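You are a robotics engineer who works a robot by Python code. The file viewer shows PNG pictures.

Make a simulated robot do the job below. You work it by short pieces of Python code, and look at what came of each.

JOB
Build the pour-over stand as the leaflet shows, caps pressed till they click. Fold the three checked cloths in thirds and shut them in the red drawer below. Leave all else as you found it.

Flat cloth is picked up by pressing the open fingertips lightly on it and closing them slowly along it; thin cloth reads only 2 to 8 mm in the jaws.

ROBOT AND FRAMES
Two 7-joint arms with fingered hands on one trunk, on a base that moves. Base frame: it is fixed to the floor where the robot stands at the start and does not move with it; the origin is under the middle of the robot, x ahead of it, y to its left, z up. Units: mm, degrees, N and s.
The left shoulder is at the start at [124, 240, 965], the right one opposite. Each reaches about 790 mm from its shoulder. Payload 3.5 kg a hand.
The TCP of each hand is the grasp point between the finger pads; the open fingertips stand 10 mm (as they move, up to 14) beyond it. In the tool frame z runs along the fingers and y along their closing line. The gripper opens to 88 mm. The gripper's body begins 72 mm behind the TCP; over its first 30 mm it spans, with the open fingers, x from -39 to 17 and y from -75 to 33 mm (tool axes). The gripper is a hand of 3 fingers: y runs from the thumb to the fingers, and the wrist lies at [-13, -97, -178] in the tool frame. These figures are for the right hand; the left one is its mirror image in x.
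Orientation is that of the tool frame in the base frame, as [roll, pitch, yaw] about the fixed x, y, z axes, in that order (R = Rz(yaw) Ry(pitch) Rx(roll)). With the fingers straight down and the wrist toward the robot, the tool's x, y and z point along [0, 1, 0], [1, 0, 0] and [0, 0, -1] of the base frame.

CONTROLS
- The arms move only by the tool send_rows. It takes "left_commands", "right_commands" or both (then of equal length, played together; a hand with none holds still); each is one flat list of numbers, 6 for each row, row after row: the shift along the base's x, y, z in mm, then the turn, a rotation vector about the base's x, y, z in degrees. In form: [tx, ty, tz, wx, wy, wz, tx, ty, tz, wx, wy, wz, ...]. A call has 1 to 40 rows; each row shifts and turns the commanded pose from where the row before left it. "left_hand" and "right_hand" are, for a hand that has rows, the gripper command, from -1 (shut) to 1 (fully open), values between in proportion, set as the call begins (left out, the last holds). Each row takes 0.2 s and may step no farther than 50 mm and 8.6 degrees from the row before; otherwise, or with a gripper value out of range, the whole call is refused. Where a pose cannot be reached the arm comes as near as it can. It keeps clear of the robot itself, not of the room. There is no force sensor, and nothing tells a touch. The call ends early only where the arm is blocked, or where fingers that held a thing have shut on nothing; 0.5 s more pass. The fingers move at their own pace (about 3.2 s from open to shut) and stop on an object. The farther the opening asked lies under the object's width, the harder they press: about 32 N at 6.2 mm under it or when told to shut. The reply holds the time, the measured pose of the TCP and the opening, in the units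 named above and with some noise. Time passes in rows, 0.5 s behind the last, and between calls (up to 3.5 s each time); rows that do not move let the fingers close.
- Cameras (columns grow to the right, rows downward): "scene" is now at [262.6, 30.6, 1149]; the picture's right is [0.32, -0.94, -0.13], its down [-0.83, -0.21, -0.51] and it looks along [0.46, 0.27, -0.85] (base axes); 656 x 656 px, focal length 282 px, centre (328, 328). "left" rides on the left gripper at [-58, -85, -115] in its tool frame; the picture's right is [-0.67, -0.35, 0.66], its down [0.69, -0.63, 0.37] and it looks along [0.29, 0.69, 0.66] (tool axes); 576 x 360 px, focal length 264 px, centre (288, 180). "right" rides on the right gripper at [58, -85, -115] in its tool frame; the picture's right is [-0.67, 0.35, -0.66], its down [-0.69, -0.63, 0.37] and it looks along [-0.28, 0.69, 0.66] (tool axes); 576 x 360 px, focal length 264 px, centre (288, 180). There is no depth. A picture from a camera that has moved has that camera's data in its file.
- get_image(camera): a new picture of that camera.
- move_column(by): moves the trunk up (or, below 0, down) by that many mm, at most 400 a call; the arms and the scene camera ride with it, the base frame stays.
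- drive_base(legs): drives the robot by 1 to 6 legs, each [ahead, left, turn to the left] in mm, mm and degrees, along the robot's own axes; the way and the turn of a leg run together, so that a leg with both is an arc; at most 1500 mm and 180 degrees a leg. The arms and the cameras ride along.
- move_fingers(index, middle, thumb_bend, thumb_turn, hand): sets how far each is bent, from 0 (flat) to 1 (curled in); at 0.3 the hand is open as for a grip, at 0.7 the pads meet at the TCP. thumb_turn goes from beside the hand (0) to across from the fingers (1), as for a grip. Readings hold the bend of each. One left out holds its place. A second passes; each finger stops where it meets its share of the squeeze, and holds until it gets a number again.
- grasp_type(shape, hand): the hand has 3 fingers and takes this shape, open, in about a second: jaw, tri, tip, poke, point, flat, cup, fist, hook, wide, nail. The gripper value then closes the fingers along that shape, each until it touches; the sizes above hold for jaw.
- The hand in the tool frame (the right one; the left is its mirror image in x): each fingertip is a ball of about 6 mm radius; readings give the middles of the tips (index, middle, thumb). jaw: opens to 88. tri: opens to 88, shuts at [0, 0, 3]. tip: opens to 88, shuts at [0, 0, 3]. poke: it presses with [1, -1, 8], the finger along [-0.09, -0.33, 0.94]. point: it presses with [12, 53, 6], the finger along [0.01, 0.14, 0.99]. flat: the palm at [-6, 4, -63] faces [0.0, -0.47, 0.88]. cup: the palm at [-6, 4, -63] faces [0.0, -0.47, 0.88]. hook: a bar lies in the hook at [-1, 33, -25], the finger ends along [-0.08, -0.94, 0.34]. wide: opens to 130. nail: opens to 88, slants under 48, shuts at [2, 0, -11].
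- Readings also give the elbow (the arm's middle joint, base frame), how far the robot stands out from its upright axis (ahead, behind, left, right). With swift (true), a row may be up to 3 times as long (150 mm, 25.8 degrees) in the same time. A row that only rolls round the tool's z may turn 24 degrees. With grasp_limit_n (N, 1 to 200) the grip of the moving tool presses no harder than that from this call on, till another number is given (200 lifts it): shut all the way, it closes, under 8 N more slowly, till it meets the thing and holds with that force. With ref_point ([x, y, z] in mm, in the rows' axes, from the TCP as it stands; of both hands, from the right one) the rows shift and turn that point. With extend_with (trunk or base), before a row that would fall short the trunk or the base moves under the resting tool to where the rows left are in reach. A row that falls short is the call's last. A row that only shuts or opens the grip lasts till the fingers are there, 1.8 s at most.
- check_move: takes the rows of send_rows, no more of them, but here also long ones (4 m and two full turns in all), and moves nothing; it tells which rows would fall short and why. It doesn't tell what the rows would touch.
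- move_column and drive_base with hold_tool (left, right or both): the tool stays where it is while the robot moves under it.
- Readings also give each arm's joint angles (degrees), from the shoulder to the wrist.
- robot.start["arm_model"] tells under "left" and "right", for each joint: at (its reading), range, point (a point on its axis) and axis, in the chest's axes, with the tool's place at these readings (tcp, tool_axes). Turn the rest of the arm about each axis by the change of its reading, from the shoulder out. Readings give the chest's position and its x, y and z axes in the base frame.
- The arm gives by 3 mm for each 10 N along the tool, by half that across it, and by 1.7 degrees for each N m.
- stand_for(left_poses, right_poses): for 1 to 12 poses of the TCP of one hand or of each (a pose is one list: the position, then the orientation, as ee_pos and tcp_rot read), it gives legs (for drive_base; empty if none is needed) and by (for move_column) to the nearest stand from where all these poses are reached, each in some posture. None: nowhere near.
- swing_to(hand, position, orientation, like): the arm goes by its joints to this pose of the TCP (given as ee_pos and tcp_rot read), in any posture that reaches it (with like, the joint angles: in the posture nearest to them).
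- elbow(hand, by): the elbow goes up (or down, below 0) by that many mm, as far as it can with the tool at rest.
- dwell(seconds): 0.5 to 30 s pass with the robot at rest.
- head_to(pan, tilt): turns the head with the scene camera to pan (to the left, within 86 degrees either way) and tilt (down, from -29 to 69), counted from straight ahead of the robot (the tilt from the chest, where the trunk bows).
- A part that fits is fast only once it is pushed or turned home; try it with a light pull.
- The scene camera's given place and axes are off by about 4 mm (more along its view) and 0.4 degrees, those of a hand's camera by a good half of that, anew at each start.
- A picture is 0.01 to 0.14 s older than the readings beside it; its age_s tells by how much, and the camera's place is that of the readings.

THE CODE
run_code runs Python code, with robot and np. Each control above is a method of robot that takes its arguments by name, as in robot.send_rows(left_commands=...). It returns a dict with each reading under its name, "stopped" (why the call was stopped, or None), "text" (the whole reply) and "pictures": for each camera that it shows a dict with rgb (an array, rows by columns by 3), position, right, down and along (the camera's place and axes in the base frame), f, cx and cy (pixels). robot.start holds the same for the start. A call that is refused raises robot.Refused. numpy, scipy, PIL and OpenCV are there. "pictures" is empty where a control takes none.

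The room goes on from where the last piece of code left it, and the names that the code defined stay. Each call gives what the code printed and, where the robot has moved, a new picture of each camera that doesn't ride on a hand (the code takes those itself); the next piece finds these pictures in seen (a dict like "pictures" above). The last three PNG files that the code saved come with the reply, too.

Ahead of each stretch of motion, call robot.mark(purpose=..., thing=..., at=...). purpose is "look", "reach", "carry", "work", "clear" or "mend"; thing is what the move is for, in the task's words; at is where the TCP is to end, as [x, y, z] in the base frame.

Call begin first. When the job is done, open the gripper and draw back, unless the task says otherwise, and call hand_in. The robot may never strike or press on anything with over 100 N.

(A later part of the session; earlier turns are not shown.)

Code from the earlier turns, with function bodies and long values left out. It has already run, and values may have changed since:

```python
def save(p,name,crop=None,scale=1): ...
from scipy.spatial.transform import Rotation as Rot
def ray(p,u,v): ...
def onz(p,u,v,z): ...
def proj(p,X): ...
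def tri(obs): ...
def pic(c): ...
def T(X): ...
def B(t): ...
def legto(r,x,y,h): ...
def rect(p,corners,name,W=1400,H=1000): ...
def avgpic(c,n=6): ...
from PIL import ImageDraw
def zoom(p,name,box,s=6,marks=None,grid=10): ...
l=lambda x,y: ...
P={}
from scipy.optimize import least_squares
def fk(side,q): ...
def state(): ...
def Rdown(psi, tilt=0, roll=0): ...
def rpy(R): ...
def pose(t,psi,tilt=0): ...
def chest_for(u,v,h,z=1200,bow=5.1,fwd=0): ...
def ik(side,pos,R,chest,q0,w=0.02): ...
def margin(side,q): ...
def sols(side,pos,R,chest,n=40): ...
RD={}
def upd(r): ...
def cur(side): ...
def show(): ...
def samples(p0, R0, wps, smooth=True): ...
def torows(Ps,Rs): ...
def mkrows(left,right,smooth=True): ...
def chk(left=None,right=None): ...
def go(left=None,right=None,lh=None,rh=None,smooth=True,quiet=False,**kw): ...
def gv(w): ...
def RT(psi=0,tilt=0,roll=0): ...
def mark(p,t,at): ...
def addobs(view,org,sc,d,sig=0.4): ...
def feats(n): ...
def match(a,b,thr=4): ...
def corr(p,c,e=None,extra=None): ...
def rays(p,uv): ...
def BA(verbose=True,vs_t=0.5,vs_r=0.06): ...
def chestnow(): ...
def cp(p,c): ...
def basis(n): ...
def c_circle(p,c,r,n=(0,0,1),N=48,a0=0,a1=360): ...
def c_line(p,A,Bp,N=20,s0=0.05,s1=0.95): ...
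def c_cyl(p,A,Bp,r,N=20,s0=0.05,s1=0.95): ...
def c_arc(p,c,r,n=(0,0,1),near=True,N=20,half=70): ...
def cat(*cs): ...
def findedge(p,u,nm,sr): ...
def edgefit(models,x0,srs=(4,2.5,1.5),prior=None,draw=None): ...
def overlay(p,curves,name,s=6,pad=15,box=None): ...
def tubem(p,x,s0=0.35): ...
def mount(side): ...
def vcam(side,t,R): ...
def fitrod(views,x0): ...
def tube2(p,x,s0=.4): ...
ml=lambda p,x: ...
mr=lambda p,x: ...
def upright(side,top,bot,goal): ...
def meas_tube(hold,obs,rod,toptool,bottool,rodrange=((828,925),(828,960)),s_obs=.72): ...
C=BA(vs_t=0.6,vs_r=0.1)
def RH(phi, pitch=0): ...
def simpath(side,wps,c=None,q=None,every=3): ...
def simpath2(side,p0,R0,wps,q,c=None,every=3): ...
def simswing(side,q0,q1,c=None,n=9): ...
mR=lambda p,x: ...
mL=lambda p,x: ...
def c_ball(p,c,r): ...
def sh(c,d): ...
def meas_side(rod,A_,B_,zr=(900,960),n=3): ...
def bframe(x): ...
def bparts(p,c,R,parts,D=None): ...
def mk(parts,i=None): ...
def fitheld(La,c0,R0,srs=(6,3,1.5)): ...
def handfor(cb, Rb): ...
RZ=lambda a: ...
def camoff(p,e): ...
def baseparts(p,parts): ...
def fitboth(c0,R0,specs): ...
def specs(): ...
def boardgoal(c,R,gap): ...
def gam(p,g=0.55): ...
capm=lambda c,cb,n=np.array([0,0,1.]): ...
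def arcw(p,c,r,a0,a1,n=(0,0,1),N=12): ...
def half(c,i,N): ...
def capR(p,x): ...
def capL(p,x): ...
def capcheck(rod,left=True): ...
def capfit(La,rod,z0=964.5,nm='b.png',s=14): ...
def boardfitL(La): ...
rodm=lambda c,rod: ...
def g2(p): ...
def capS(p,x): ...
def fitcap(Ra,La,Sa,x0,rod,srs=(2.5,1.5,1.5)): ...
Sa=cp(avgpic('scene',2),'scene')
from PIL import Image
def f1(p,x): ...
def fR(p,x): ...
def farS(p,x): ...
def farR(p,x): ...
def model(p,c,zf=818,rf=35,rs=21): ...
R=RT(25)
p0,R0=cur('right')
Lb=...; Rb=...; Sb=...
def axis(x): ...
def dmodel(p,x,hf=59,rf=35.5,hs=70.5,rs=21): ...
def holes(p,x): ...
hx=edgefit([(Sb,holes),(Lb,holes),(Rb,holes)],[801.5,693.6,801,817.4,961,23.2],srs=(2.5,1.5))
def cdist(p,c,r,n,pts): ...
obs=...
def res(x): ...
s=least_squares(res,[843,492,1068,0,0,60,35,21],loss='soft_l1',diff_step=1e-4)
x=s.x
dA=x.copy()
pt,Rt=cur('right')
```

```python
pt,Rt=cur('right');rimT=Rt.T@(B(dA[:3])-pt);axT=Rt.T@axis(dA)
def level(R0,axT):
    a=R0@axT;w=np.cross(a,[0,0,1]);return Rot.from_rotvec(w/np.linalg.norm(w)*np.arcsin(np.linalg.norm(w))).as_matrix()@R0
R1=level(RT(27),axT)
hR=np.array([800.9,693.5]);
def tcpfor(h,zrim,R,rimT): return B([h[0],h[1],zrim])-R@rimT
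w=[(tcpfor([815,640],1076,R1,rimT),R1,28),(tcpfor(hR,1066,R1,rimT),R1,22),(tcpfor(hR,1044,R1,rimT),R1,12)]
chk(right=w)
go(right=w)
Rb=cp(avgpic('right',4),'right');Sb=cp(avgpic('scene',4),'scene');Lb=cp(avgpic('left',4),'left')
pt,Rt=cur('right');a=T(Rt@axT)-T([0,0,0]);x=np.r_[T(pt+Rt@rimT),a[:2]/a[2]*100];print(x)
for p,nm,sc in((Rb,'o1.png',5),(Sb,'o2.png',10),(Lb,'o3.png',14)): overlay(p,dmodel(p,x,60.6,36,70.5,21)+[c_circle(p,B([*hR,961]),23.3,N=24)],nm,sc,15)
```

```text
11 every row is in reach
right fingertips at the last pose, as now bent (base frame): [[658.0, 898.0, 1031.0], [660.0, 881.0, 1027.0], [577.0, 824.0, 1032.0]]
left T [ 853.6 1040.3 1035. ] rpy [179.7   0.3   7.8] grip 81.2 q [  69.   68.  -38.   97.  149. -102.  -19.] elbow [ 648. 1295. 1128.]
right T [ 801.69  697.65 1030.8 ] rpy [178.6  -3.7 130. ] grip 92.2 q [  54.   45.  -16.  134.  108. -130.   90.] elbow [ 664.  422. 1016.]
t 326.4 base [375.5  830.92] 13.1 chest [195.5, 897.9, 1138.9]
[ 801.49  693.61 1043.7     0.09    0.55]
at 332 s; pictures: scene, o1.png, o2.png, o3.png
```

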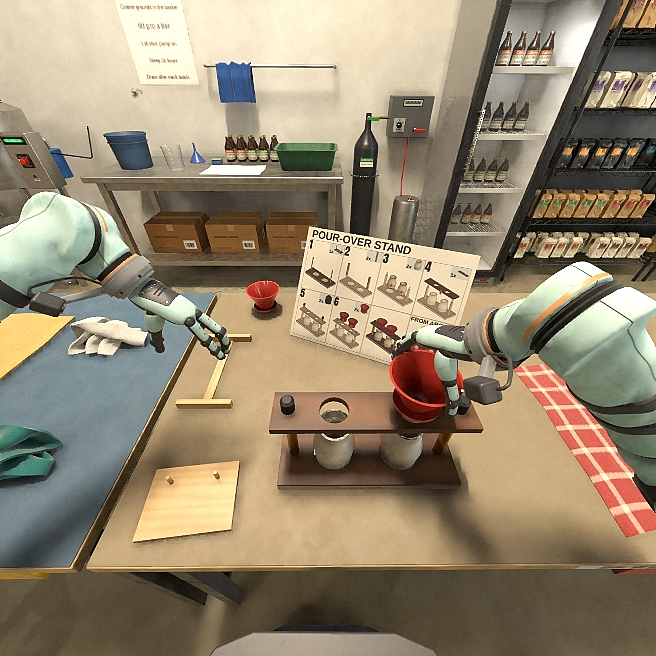

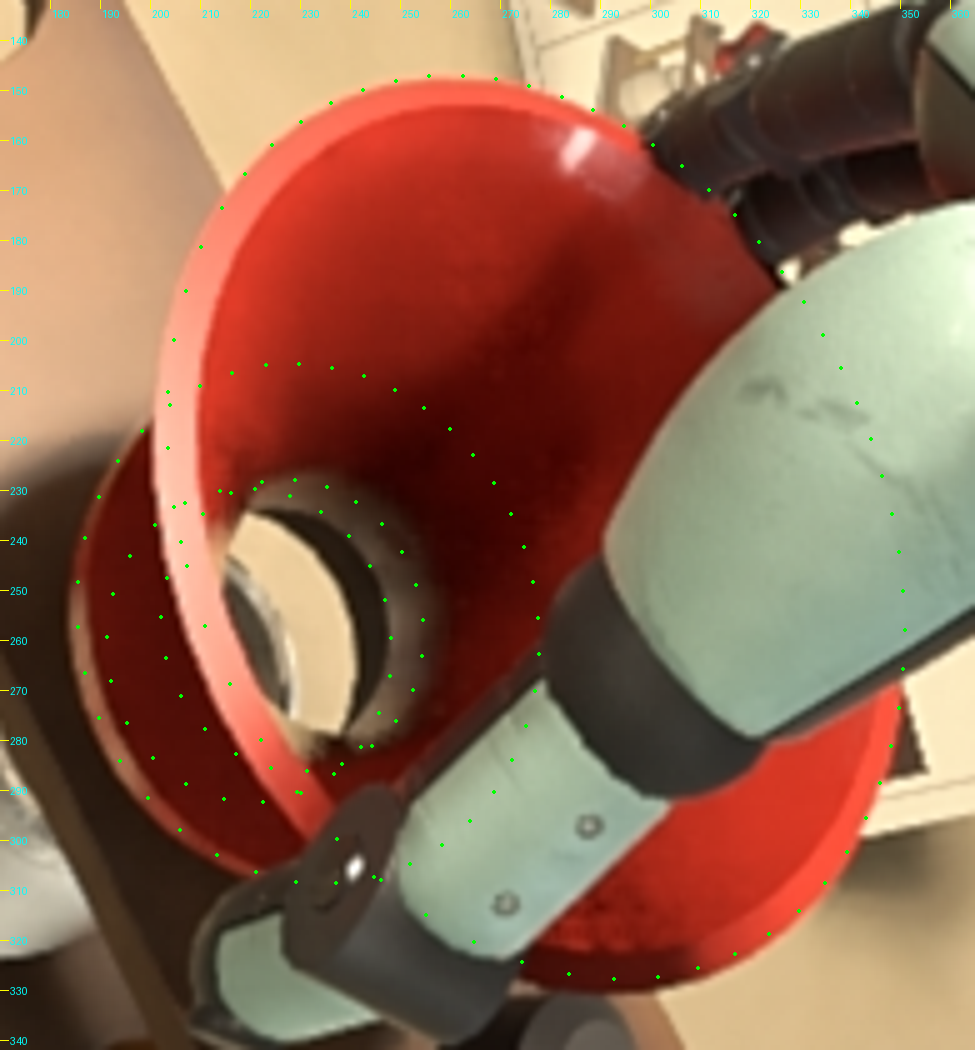

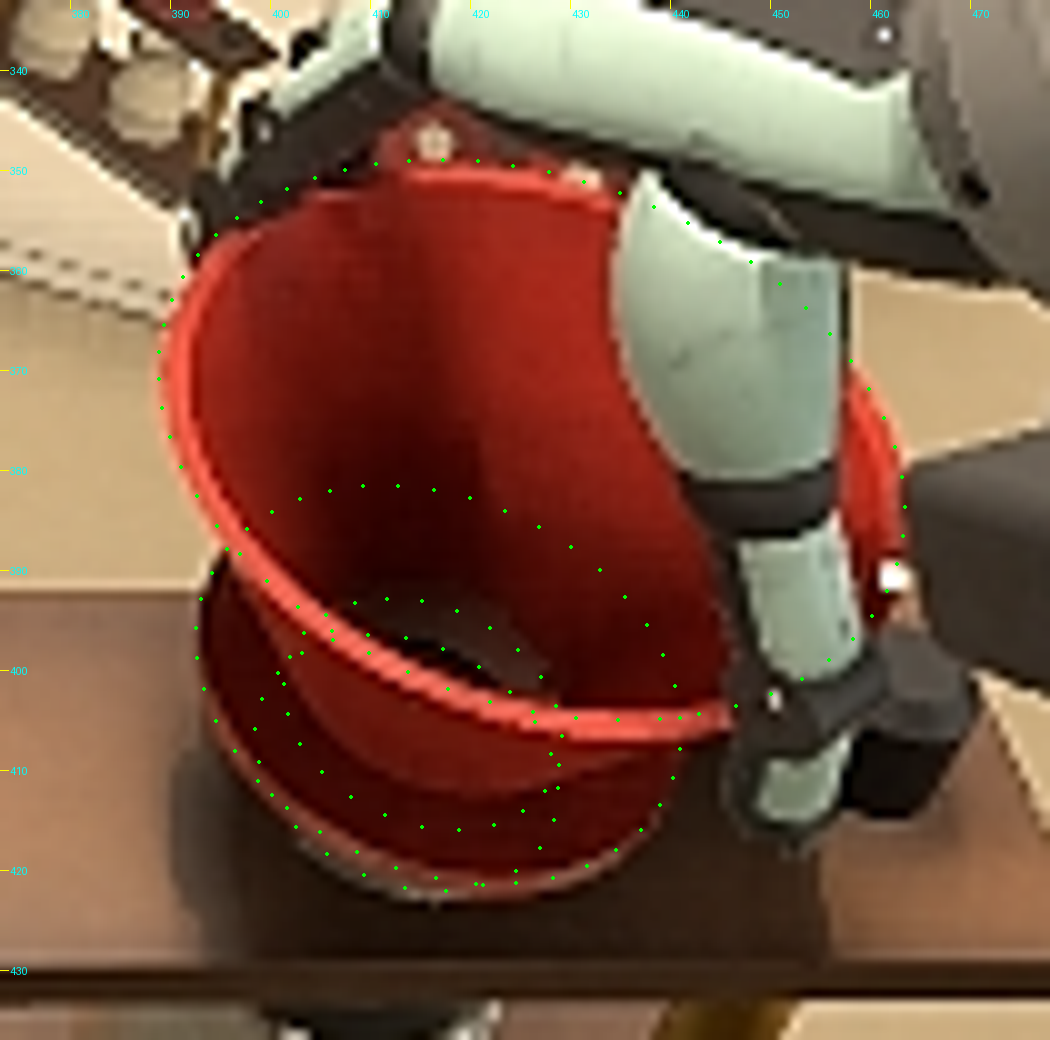

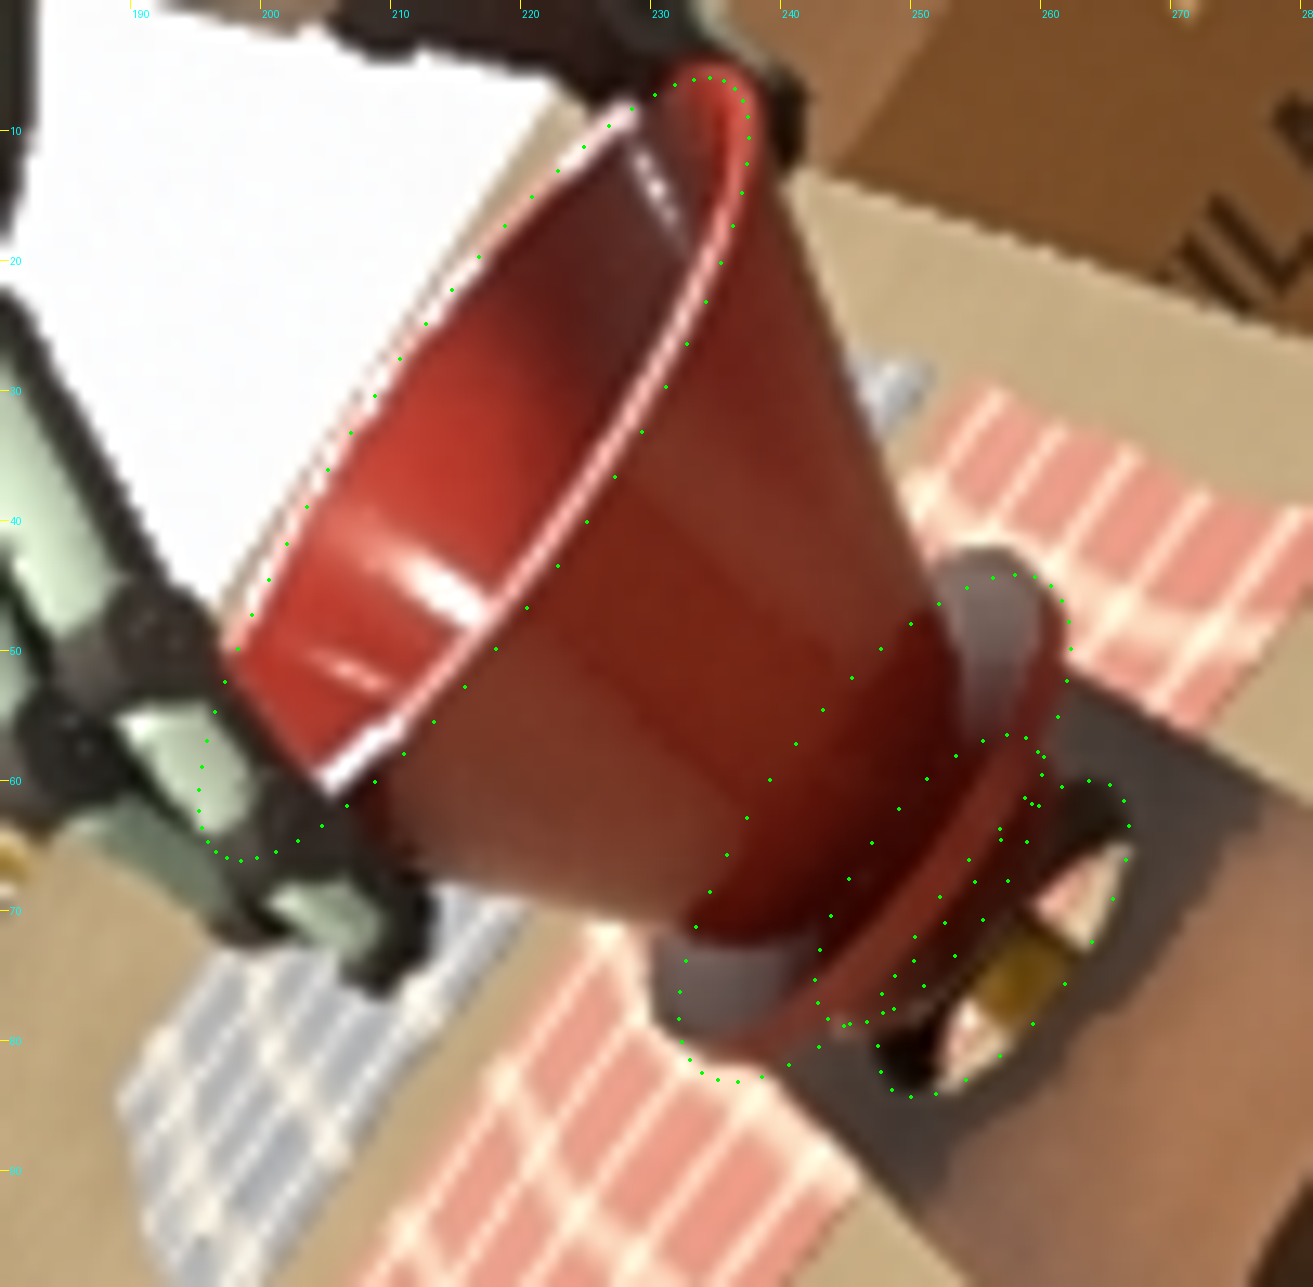

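```python
pt,Rt=cur('right')
go(right=[(pt+[0,0,-22],Rt,5)])
Rb=cp(avgpic('right',3),'right');Sb=cp(avgpic('scene',3),'scene');Lb=cp(avgpic('left',3),'left')
x=np.r_[hR,1023,0,0]
for p,nm,sc in((Rb,'o1.png',5),(Sb,'o2.png',10),(Lb,'o3.png',14)): overlay(p,dmodel(p,x,60.6,36,70.5,21)[:2],nm,sc,15)
```

```text
left T [ 853.62 1040.4  1035.  ] rpy [179.7   0.3   7.8] grip 81.2 q [  69.   68.  -38.   97.  149. -102.  -19.] elbow [ 648. 1295. 1128.]
right T [ 801.54  697.89 1008.8 ] rpy [178.6  -3.8 130. ] grip 92.2 q [  50.   42.  -16.  135.  103. -131.   87.] elbow [653. 429. 990.]
t 335.6 base [375.5  830.92] 13.1 chest [195.7, 898.0, 1138.2]
at 340 s; pictures: scene, o1.png, o2.png, o3.png
```

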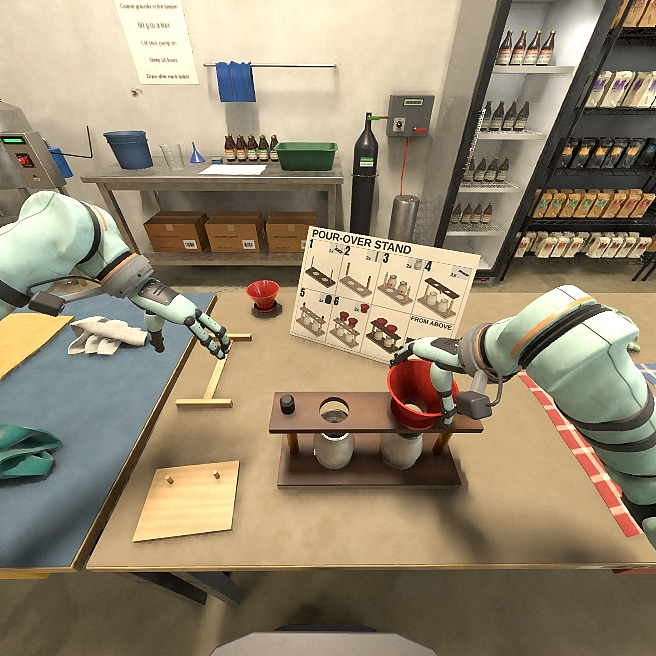

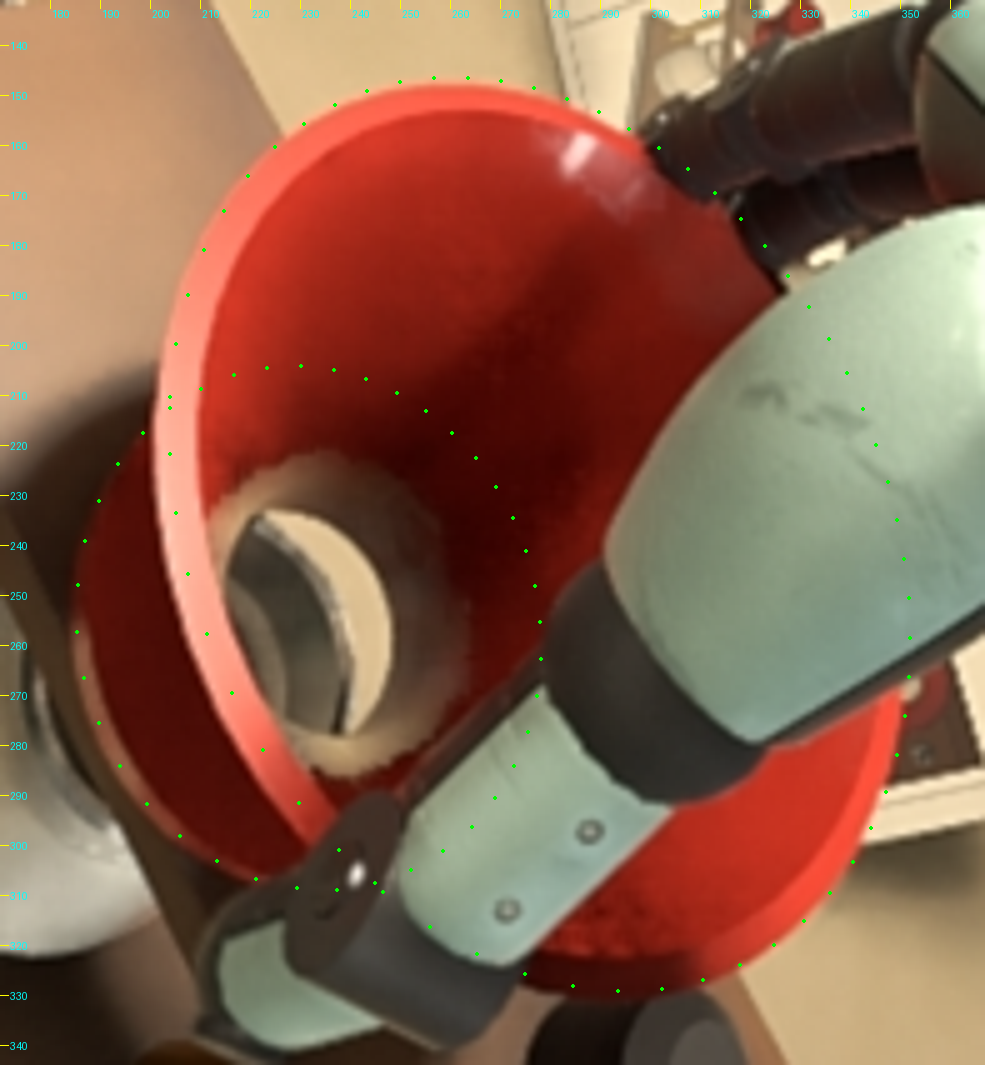

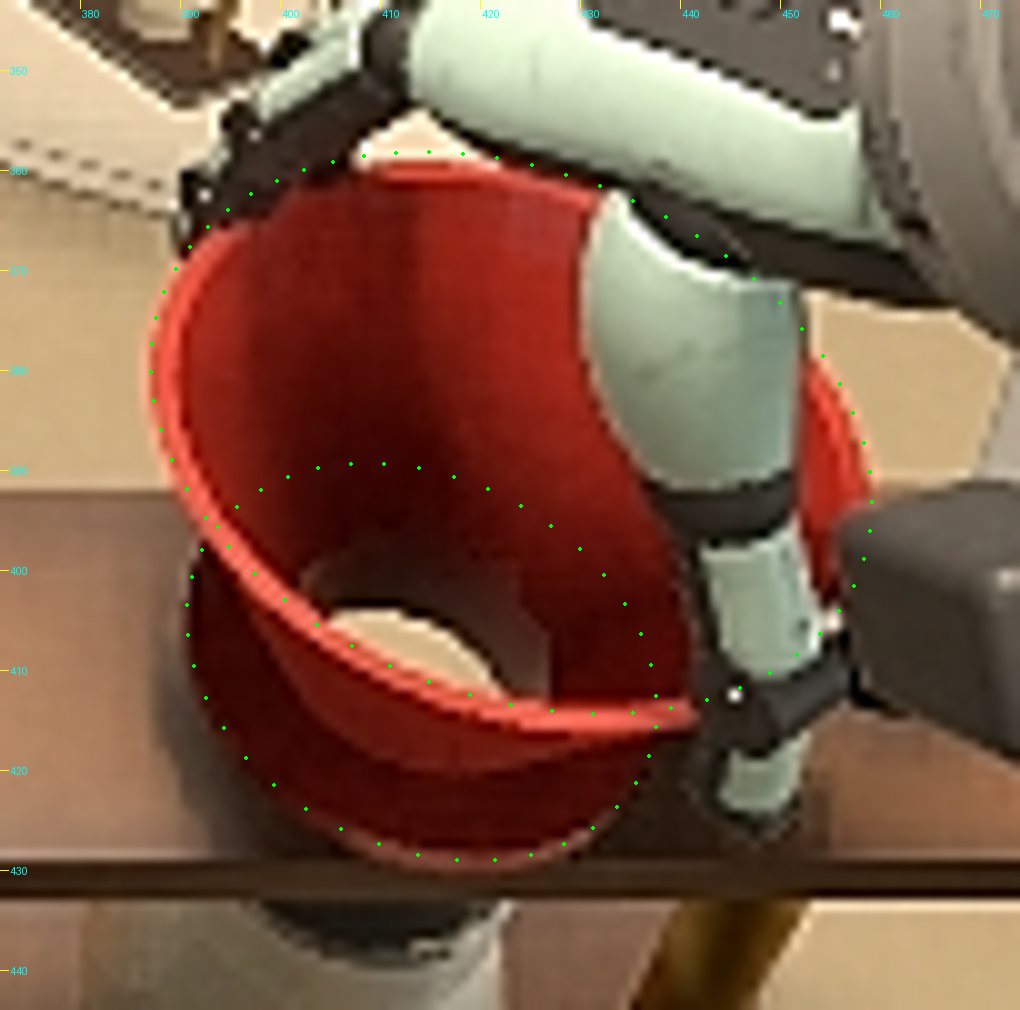

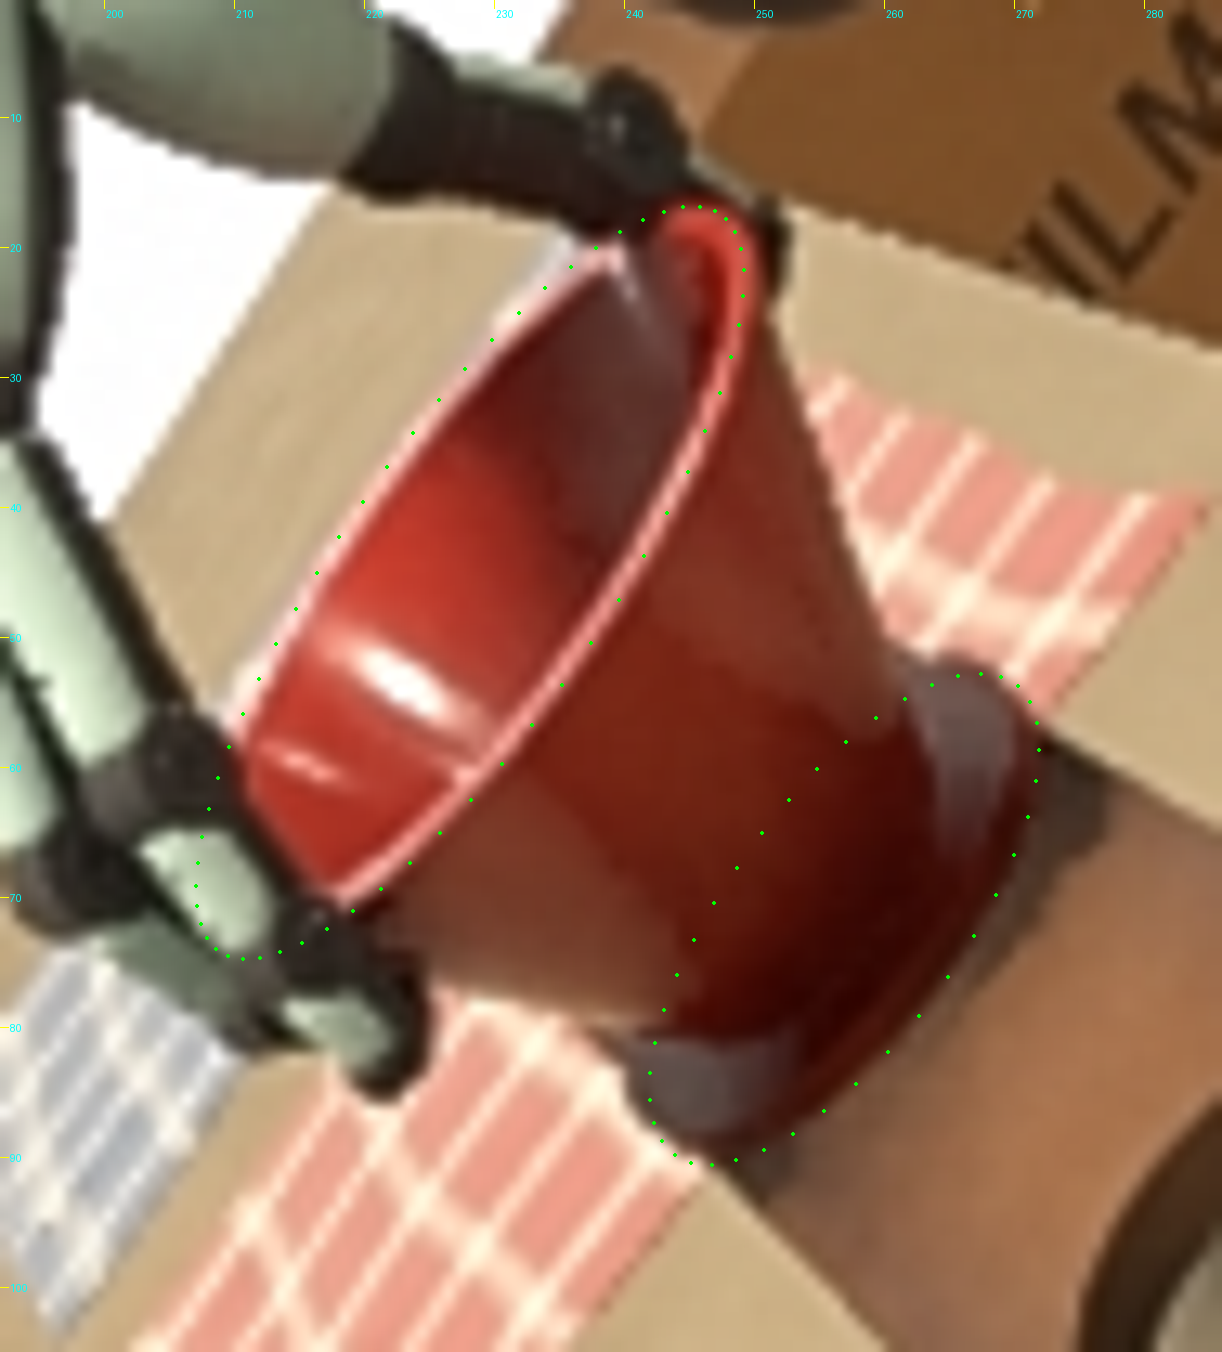

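```python
print(robot.start['text'][:2500])
# far dripper from several scene views
for p in (Sa,Sb): print(proj(p,B([1274,1026,874.5])))
def f2(p,x): return c_circle(p,B([x[0],x[1],874.5]),49.9,N=40)
x=edgefit([(Sa,f2),(Sb,f2)],[1274,1026],srs=(3,2,1.5));print(x,edgefit.sd,edgefit.med);d2=x.copy()
overlay(Sb,[f2(Sb,x),c_circle(Sb,B([*x,814]),36,N=24)],'o1.png',12,25)
lf=[tri([(Sa,*a),(Sb,*b)]) for a,b in []]
zoom(Sb,'o2.png',(270,210,500,400),6)
zoom(Lb,'o3.png',(0,0,576,360),2,grid=50)
for psi in (0,-15):
    print(robot.stand_for(left_poses=[[*map(float,B([*d2,859])),*map(float,rpy(RT(psi)))]])['text'])
```

```text
clock: 0.0
left_ee_pos: [467.1, 309.9, 907.4]
left_tcp_rot: [180.0, 0.0, 89.9]
left_grip_width: 87.6
left_shape: jaw
left_bend: [0.3, 0.3, 0.3, 0.97]
left_fingertips: [[-4.3, 49.4, 2.1], [8.6, 49.4, 3.0], [-0.3, -50.3, 1.3]]
left_joint angles: [18.5, 99.7, 28.5, 133.9, 112.0, -94.3, 82.3]
left_elbow: [181.0, 532.1, 1021.0]
right_ee_pos: [483.1, -90.6, 868.7]
right_tcp_rot: [-179.9, 0.1, 90.0]
right_grip_width: 87.6
right_shape: jaw
right_bend: [0.3, 0.3, 0.3, 0.97]
right_fingertips: [[5.5, 48.8, 1.5], [-8.9, 50.8, 2.7], [0.5, -49.1, 0.8]]
right_joint angles: [118.8, 64.3, -76.0, 135.3, -145.1, 108.2, -115.7]
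right_elbow: [387.0, -390.0, 1072.0]
trunk travel left (down, up): [-76.0, 379.0]
robot x, y, heading: [-1.0, -3.3, 0.0]
stands out: [550.0, 240.0, 600.0, 450.0]
chest position: [85.0, 0.8, 979.3]
chest axes: [[0.9287, -0.0003, -0.3708], [0.0, 1.0, -0.0008], [0.3708, 0.0008, 0.9287]]
head pan, tilt: [19.9, 38.2]
[260.31 298.64]
[263.25 289.9 ]
[1281.21 1028.26] [0.38 0.37] 0.36207134983699324
legs: [[150.0, 0.0, 0.0], [0.0, 0.0, -30.0]]
by: -100.0
legs: [[150.0, 0.0, 0.0], [0.0, 0.0, -30.0]]
by: -100.0
at 343 s; pictures: scene, o1.png, o2.png, o3.png
```

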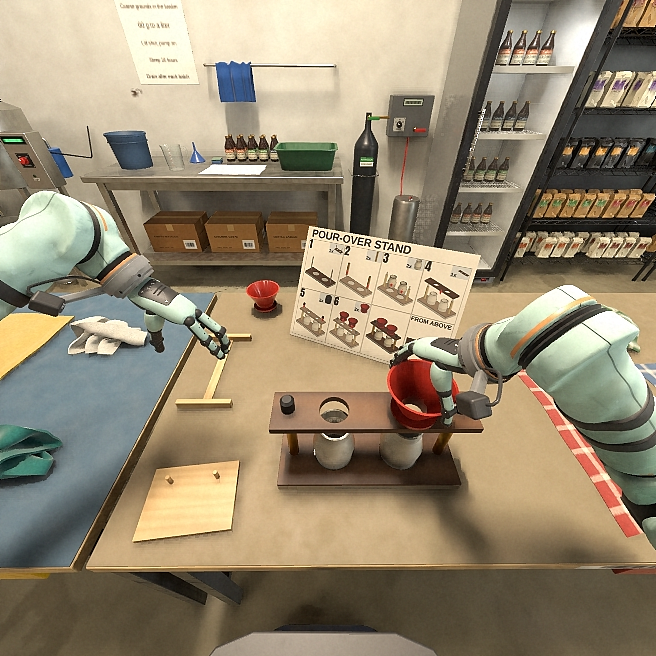

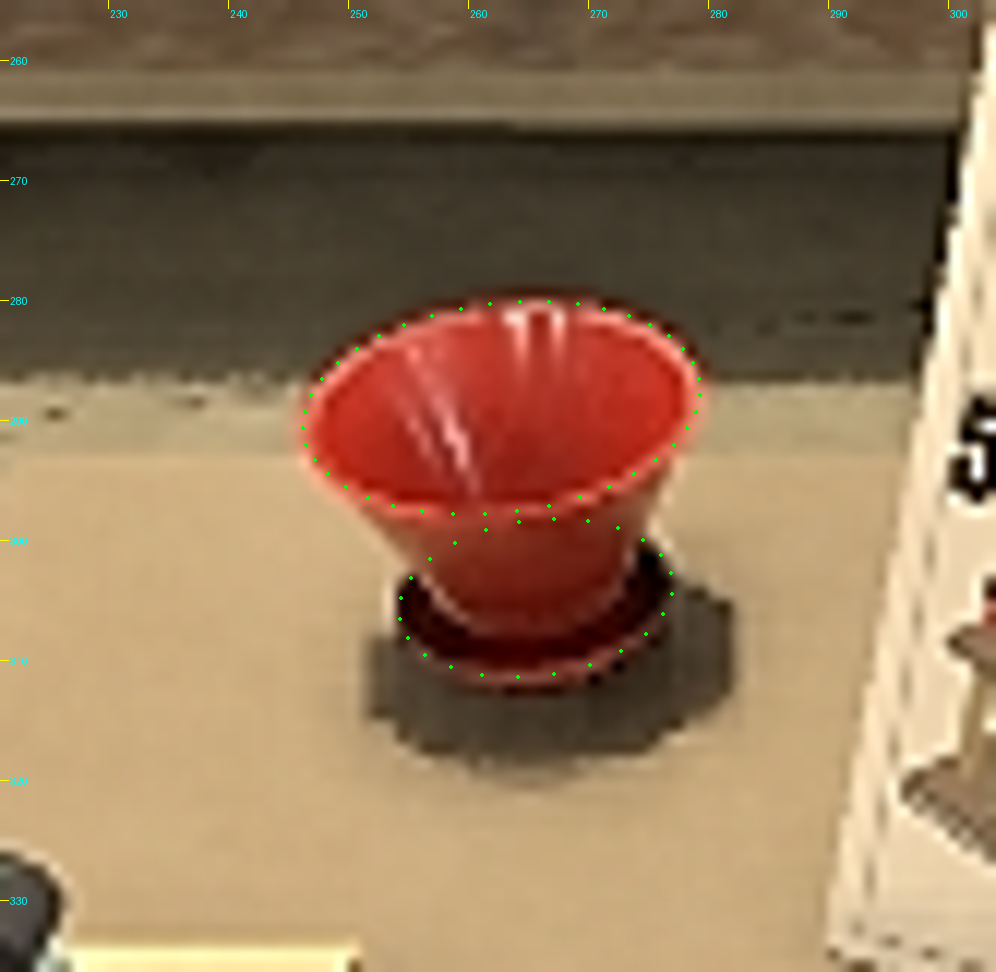

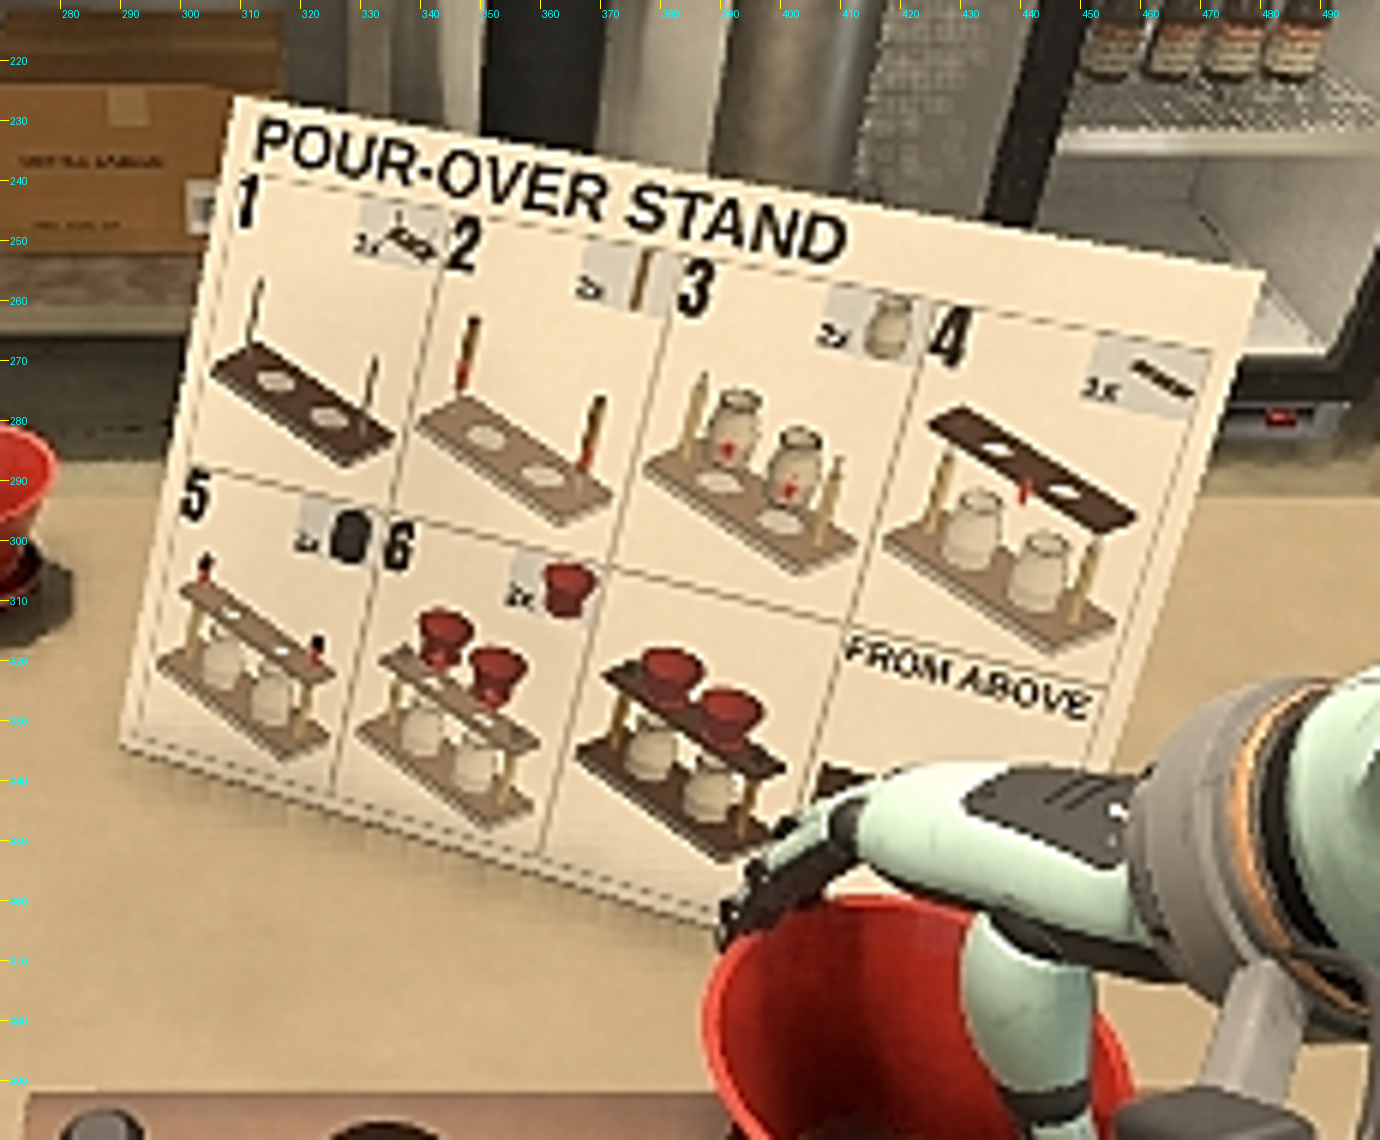

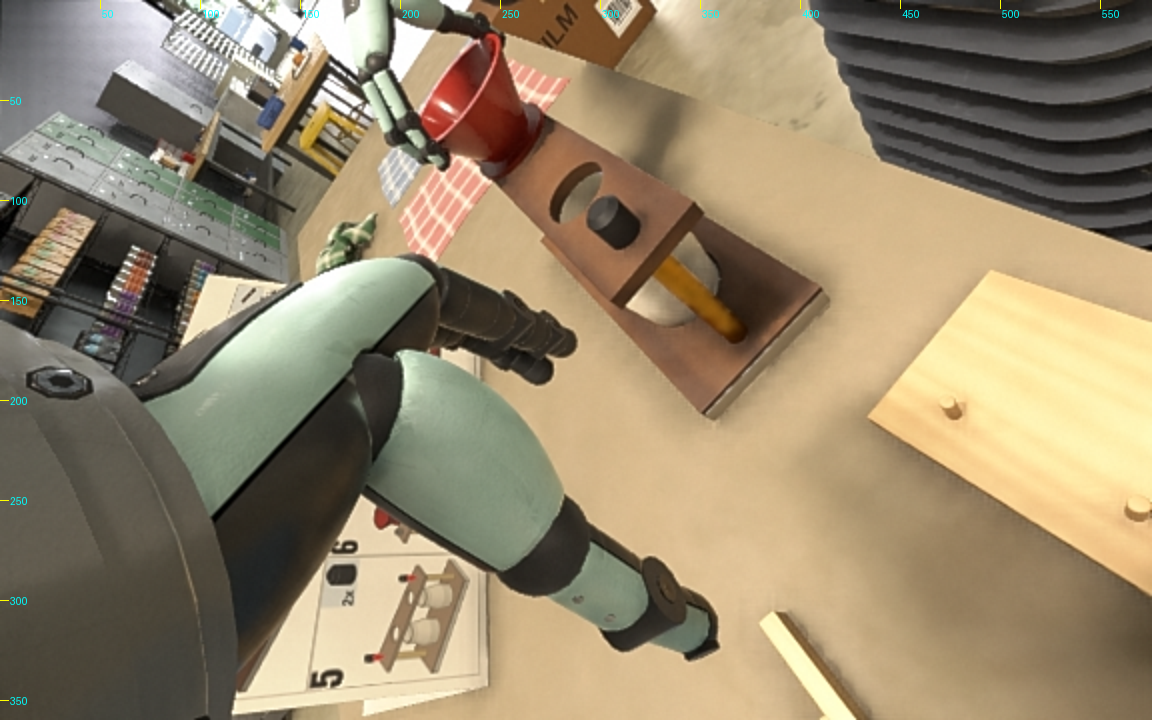

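```python
ks=[k for k in C if k[0] in 'LR']
W=Image.new('RGB',(576*3,360*4))
for i,k in enumerate(ks):
    im=Image.fromarray(np.clip(np.array(C[k]['rgb']),0,255).astype(np.uint8));ImageDraw.Draw(im).text((5,5),k+' '+str(T(C[k]['position']).round(0)),fill=(0,255,255));W.paste(im,(576*(i%3),360*(i//3)))
W.save('o1.png')
print(list(P.keys()))
print(T(Lb['position']))
for uv in [(440,80),(432,62),(420,38),(408,12),(500,103),(570,123)]:
    o,d=ray(Lb,*uv);o=T(o);d=T(d)-T([0,0,0]);print(uv,[(o+d*(z-o[2])/d[2]).round(0) for z in (700,800,900,1000)])
```

```text
['tubeA', 'tubeB', 'capA', 'capB', 'holeN', 'holeF', 'bNL', 'bFL', 'bFR', 'jug1', 'rodLtop', 'rodLbot', 'baseFL', 'baseNL', 't1', 't2', 't3', 't4', 'leafBL', 'bigN', 'bigF', 'bNR', 'baseNR', 'drip1', 'drip2', 'jug2', 'rodRbot', 'rodRtop']
[ 806.15 1131.97 1150.81]
(440, 80) [array([589., 782., 700.]), array([637., 859., 800.]), array([685., 937., 900.]), array([ 734., 1015., 1000.])]
(432, 62) [array([561., 736., 700.]), array([615., 824., 800.]), array([670., 912., 900.]), array([ 724., 1000., 1000.])]
(420, 38) [array([519., 664., 700.]), array([583., 768., 800.]), array([647., 872., 900.]), array([ 710.,  976., 1000.])]
(408, 12) [array([466., 575., 700.]), array([541., 699., 800.]), array([617., 822., 900.]), array([ 692.,  946., 1000.])]
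(500, 103) [array([592., 900., 700.]), array([640., 951., 800.]), array([ 687., 1003.,  900.]), array([ 735., 1054., 1000.])]
(570, 123) [array([586., 990., 700.]), array([ 635., 1021.,  800.]), array([ 684., 1053.,  900.]), array([ 733., 1084., 1000.])]
at 343 s; pictures: o1.png
```

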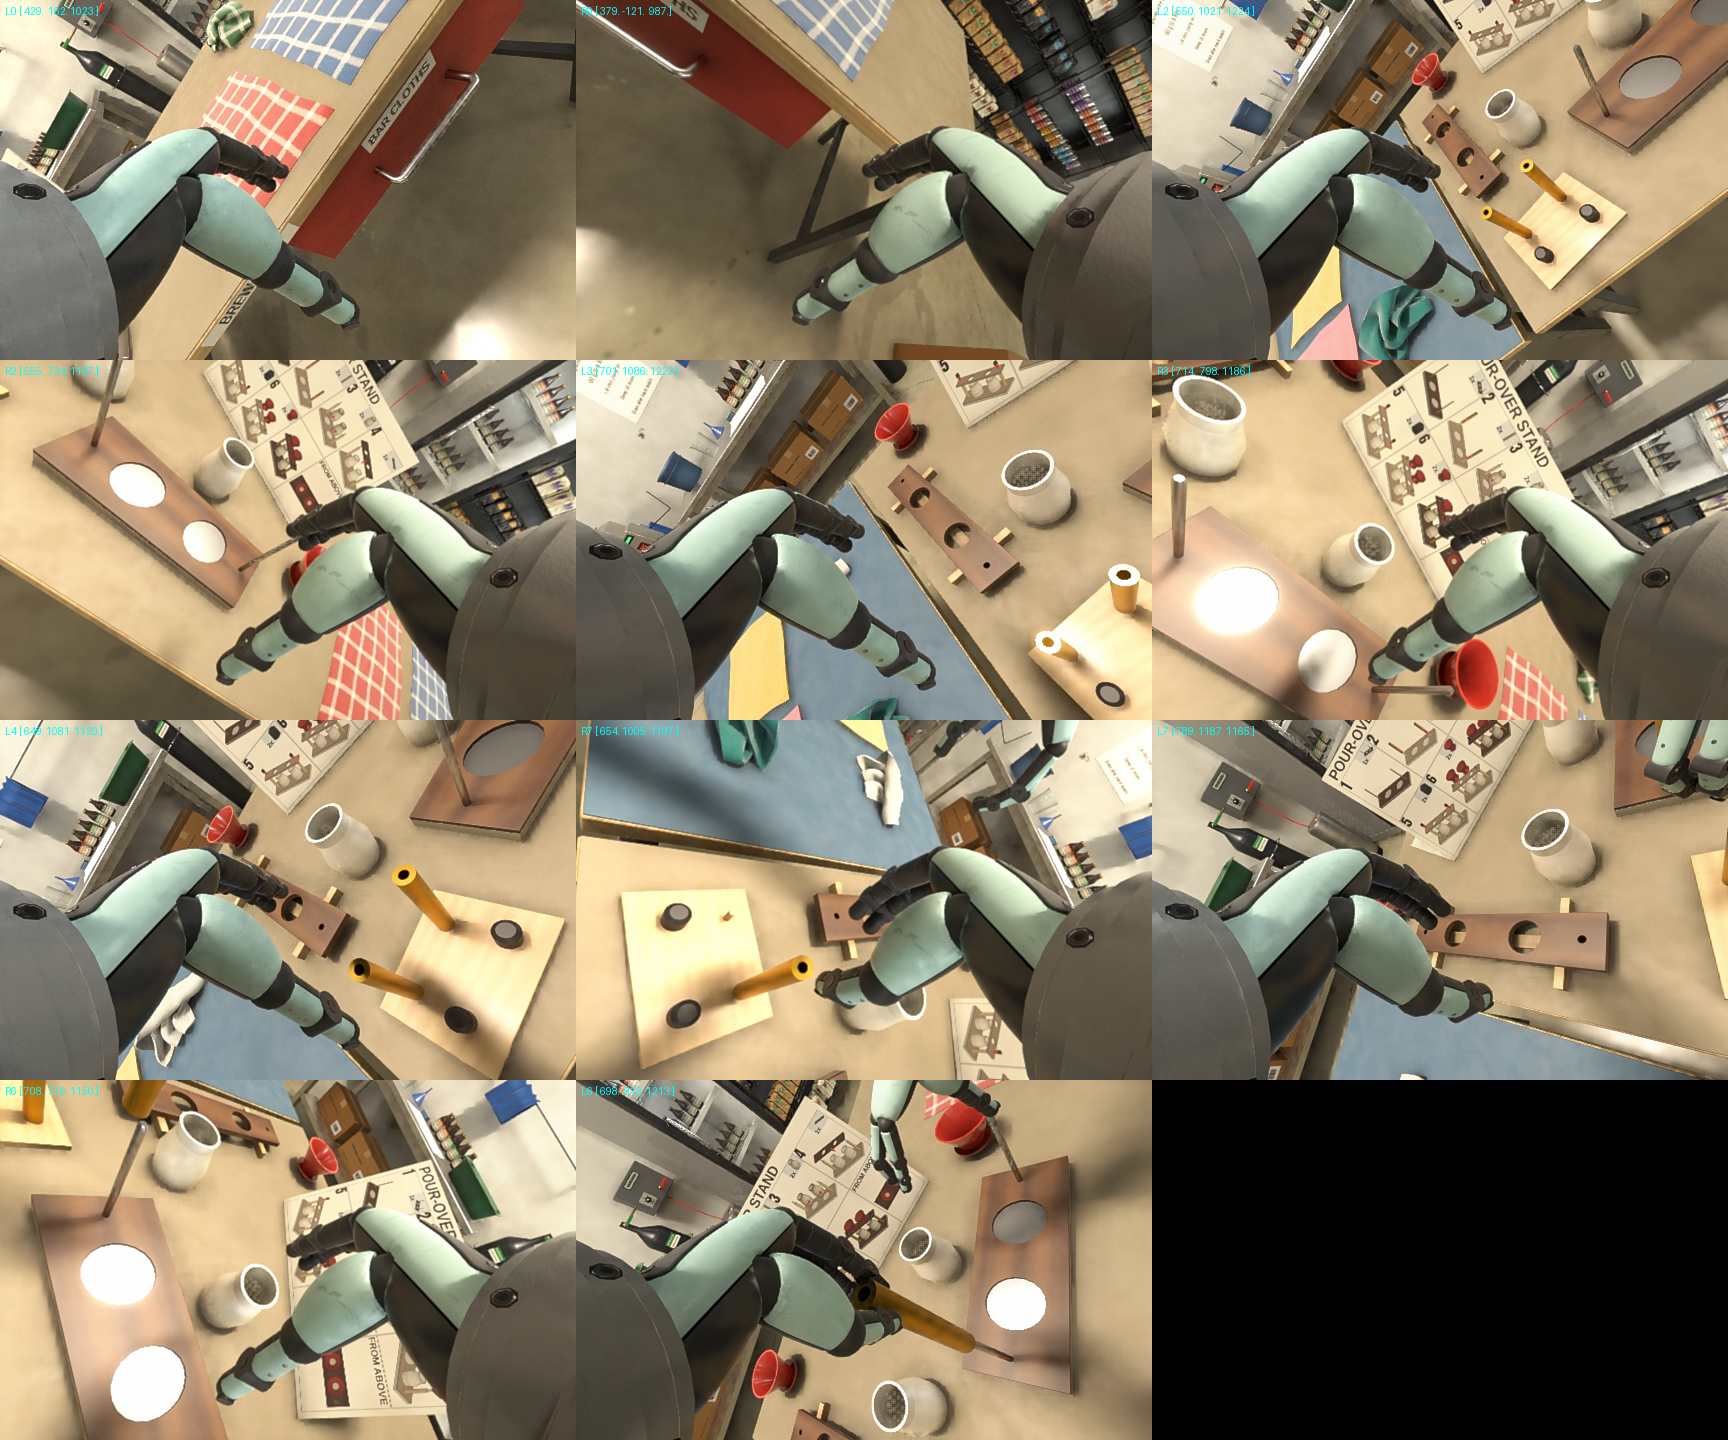

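```python
q=np.array(RD['left_joint angles'])
simpath('left',[(B([1040,1065,1000]),RT(-20),30)],every=3)
c=chestnow()
for p_,R_ in zip(*samples(*cur('left'),[(B([1040,1065,1000]),RT(-20),30)],False)): q,e,pts=ik('left',p_,R_,c,q)
for t in np.linspace(0,1,7):
    c=chest_for(375.5+(412-375.5)*t,831+(890-831)*t,-60*t,1138,8.8,17.7)
    q,e,pts=ik('left',B([1040,1065,1000]),RT(-20),c,q);print(round(t,2),q.round(0),round(e,1),T(pts[1]).round(0),T(pts[3]).round(0))
simpath2('left',B([1040,1065,1000]),RT(-20),[(B([1240,1035,945]),RT(-10),40),(B([1281,1028,925]),RT(-10),25),(B([1281,1028,859]),RT(-10),25)],q,c,every=2)
for nm,(p1,uv1,p2,uv2) in {'TL':(Sa,(308,233),Sb,(309,225.7)),}.items():
    print(nm,T(tri([(p1,*uv1),(p2,*uv2)])[0]))
```

```text
0 [ 854. 1040. 1035.] [  69.   68.  -39.   95.  149. -103.  -19.] 0.0 elb [ 650. 1292. 1126.] wr [ 876. 1137. 1212.]
3 [ 910. 1048. 1024.] [ 69.  66. -40.  91. 133. -91.  -8.] 0.0 elb [ 656. 1286. 1123.] wr [ 893. 1145. 1202.]
6 [ 965. 1055. 1014.] [ 72.  63. -44.  85. 117. -81.   8.] 0.0 elb [ 669. 1274. 1123.] wr [ 913. 1138. 1192.]
9 [1021. 1063. 1004.] [ 77.  58. -49.  77. 100. -77.  28.] 0.0 elb [ 691. 1249. 1127.] wr [ 941. 1119. 1181.]
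10 [1040. 1065. 1000.] [ 79.  56. -51.  73.  95. -76.  35.] 0.0 elb [ 700. 1236. 1128.] wr [ 953. 1110. 1178.]
0.0 [ 79.  55. -51.  73.  95. -76.  35.] 0.0 [ 450. 1066. 1145.] [ 700. 1236. 1128.]
0.17 [ 70.  74. -49.  88.  97. -74.  42.] 0.0 [ 495. 1060. 1142.] [ 715. 1267. 1142.]
0.33 [ 60.  94. -49.  99.  99. -64.  45.] 0.0 [ 536. 1049. 1140.] [ 723. 1282. 1182.]
0.5 [ 54. 115. -58. 108. 102. -47.  43.] 0.0 [ 573. 1031. 1138.] [ 724. 1269. 1248.]
0.67 [ 55. 132. -73. 115. 106. -33.  37.] 0.0 [ 606. 1007. 1138.] [ 724. 1237. 1296.]
0.83 [ 64. 146. -90. 119. 110. -29.  28.] 1.3 [ 633.  977. 1141.] [ 720. 1214. 1306.]
1.0 [ 42. 146. -94. 109. 163. -20. -22.] 49.7 [ 652.  951. 1136.] [ 787. 1126. 1342.]
0 [1040. 1065. 1000.] [ 42. 146. -94. 109. 163. -20. -22.] 49.7 elb [ 787. 1126. 1342.] wr [1008. 1102. 1160.]
2 [1107. 1055.  982.] [ 39. 144. -92. 107. 163. -11. -22.] 0.0 elb [ 797. 1119. 1342.] wr [1018. 1095. 1159.]
4 [1173. 1045.  963.] [ 30. 133. -83.  92. 163. -15. -14.] 0.0 elb [ 850. 1097. 1310.] wr [1082. 1080. 1141.]
6 [1240. 1035.  945.] [ 21. 120. -70.  72. 155. -23.   1.] 0.0 elb [ 894. 1083. 1259.] wr [1147. 1064. 1123.]
8 [1281. 1028.  925.] [ 25. 108. -66.  55. 148. -33.   5.] 0.0 elb [ 919. 1075. 1203.] wr [1188. 1057. 1103.]
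10 [1281. 1028.  881.] [ 24. 102. -67.  52. 147. -29.   2.] 0.0 elb [ 926. 1072. 1176.] wr [1188. 1057. 1059.]
11 [1281. 1028.  859.] [ 24.  99. -67.  50. 147. -27.   1.] 0.0 elb [ 929. 1070. 1160.] wr [1188. 1057. 1037.]
TL [1250.54  876.79 1080.37]
at 343 s; pictures: none, as the robot has not moved
```

```python
q0=np.array([79,56,-51,73,95,-76,35.])
for h,ub,vb in ((-35,400,890),(-40,402,890),(-45,405,890),(-50,408,900)):
    q=q0.copy();pre=B([1085,1060,985])
    for t in np.linspace(0,1,7):
        c=chest_for(375.5+(ub-375.5)*t,831+(vb-831)*t,h*t,1138,8.8,17.7)
        q,e,pts=ik('left',pre,RT(-15),c,q)
        if t in(0,1):print(h,t,q.round(0),round(e,1),T(pts[1]).round(0),T(pts[3]).round(0))
    simpath2('left',pre,RT(-15),[(B([1240,1035,945]),RT(-10),40),(B([1281,1028,925]),RT(-8),25),(B([1281,1028,859]),RT(-8),25)],q,c,every=20)
```

```text
-35 0.0 [ 83.  46. -53.  56.  91. -73.  31.] 0.0 [ 450. 1065. 1146.] [ 725. 1190. 1126.]
-35 1.0 [ 51. 112. -56. 104.  96. -49.  55.] 0.0 [ 593. 1045. 1137.] [ 774. 1265. 1239.]
0 [1085. 1060.  985.] [ 51. 112. -56. 104.  96. -49.  55.] 0.0 elb [ 774. 1265. 1239.] wr [ 995. 1097. 1163.]
10 [1281. 1028.  859.] [ 72.  55. -70.  11. 113. -47.   8.] 8.8 elb [ 893. 1047. 1088.] wr [1175. 1053. 1036.]
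-40 0.0 [ 83.  46. -53.  56.  91. -73.  31.] 0.0 [ 450. 1065. 1146.] [ 725. 1190. 1126.]
-40 1.0 [ 49. 122. -64. 107.  98. -39.  52.] 0.0 [ 607. 1028. 1137.] [ 772. 1243. 1271.]
0 [1085. 1060.  985.] [ 49. 122. -64. 107.  98. -39.  52.] 0.0 elb [ 772. 1243. 1271.] wr [ 995. 1097. 1163.]
10 [1281. 1028.  859.] [ 63.  64. -57.  21. 104. -49.  13.] 0.0 elb [ 904. 1065. 1089.] wr [1187. 1054. 1037.]
-45 0.0 [ 83.  46. -53.  56.  91. -73.  31.] 0.0 [ 450. 1065. 1146.] [ 725. 1190. 1126.]
-45 1.0 [ 50. 131. -72. 110. 100. -31.  47.] 0.0 [ 622. 1009. 1137.] [ 771. 1220. 1295.]
0 [1085. 1060.  985.] [ 50. 131. -72. 110. 100. -31.  47.] 0.0 elb [ 771. 1220. 1295.] wr [ 995. 1097. 1163.]
10 [1281. 1028.  859.] [ 55.  78. -65.  37. 110. -44.  21.] 0.0 elb [ 911. 1093. 1107.] wr [1187. 1054. 1037.]
-50 0.0 [ 83.  46. -53.  56.  91. -73.  31.] 0.0 [ 450. 1065. 1146.] [ 725. 1190. 1126.]
-50 1.0 [ 51. 137. -80. 112. 100. -26.  45.] 0.0 [ 634. 1000. 1137.] [ 773. 1206. 1310.]
0 [1085. 1060.  985.] [ 51. 137. -80. 112. 100. -26.  45.] 0.0 elb [ 773. 1206. 1310.] wr [ 995. 1097. 1163.]
10 [1281. 1028.  859.] [ 51.  87. -74.  45. 118. -37.  23.] 0.0 elb [ 919. 1101. 1131.] wr [1187. 1054. 1037.]
at 343 s; pictures: none, as the robot has not moved
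```

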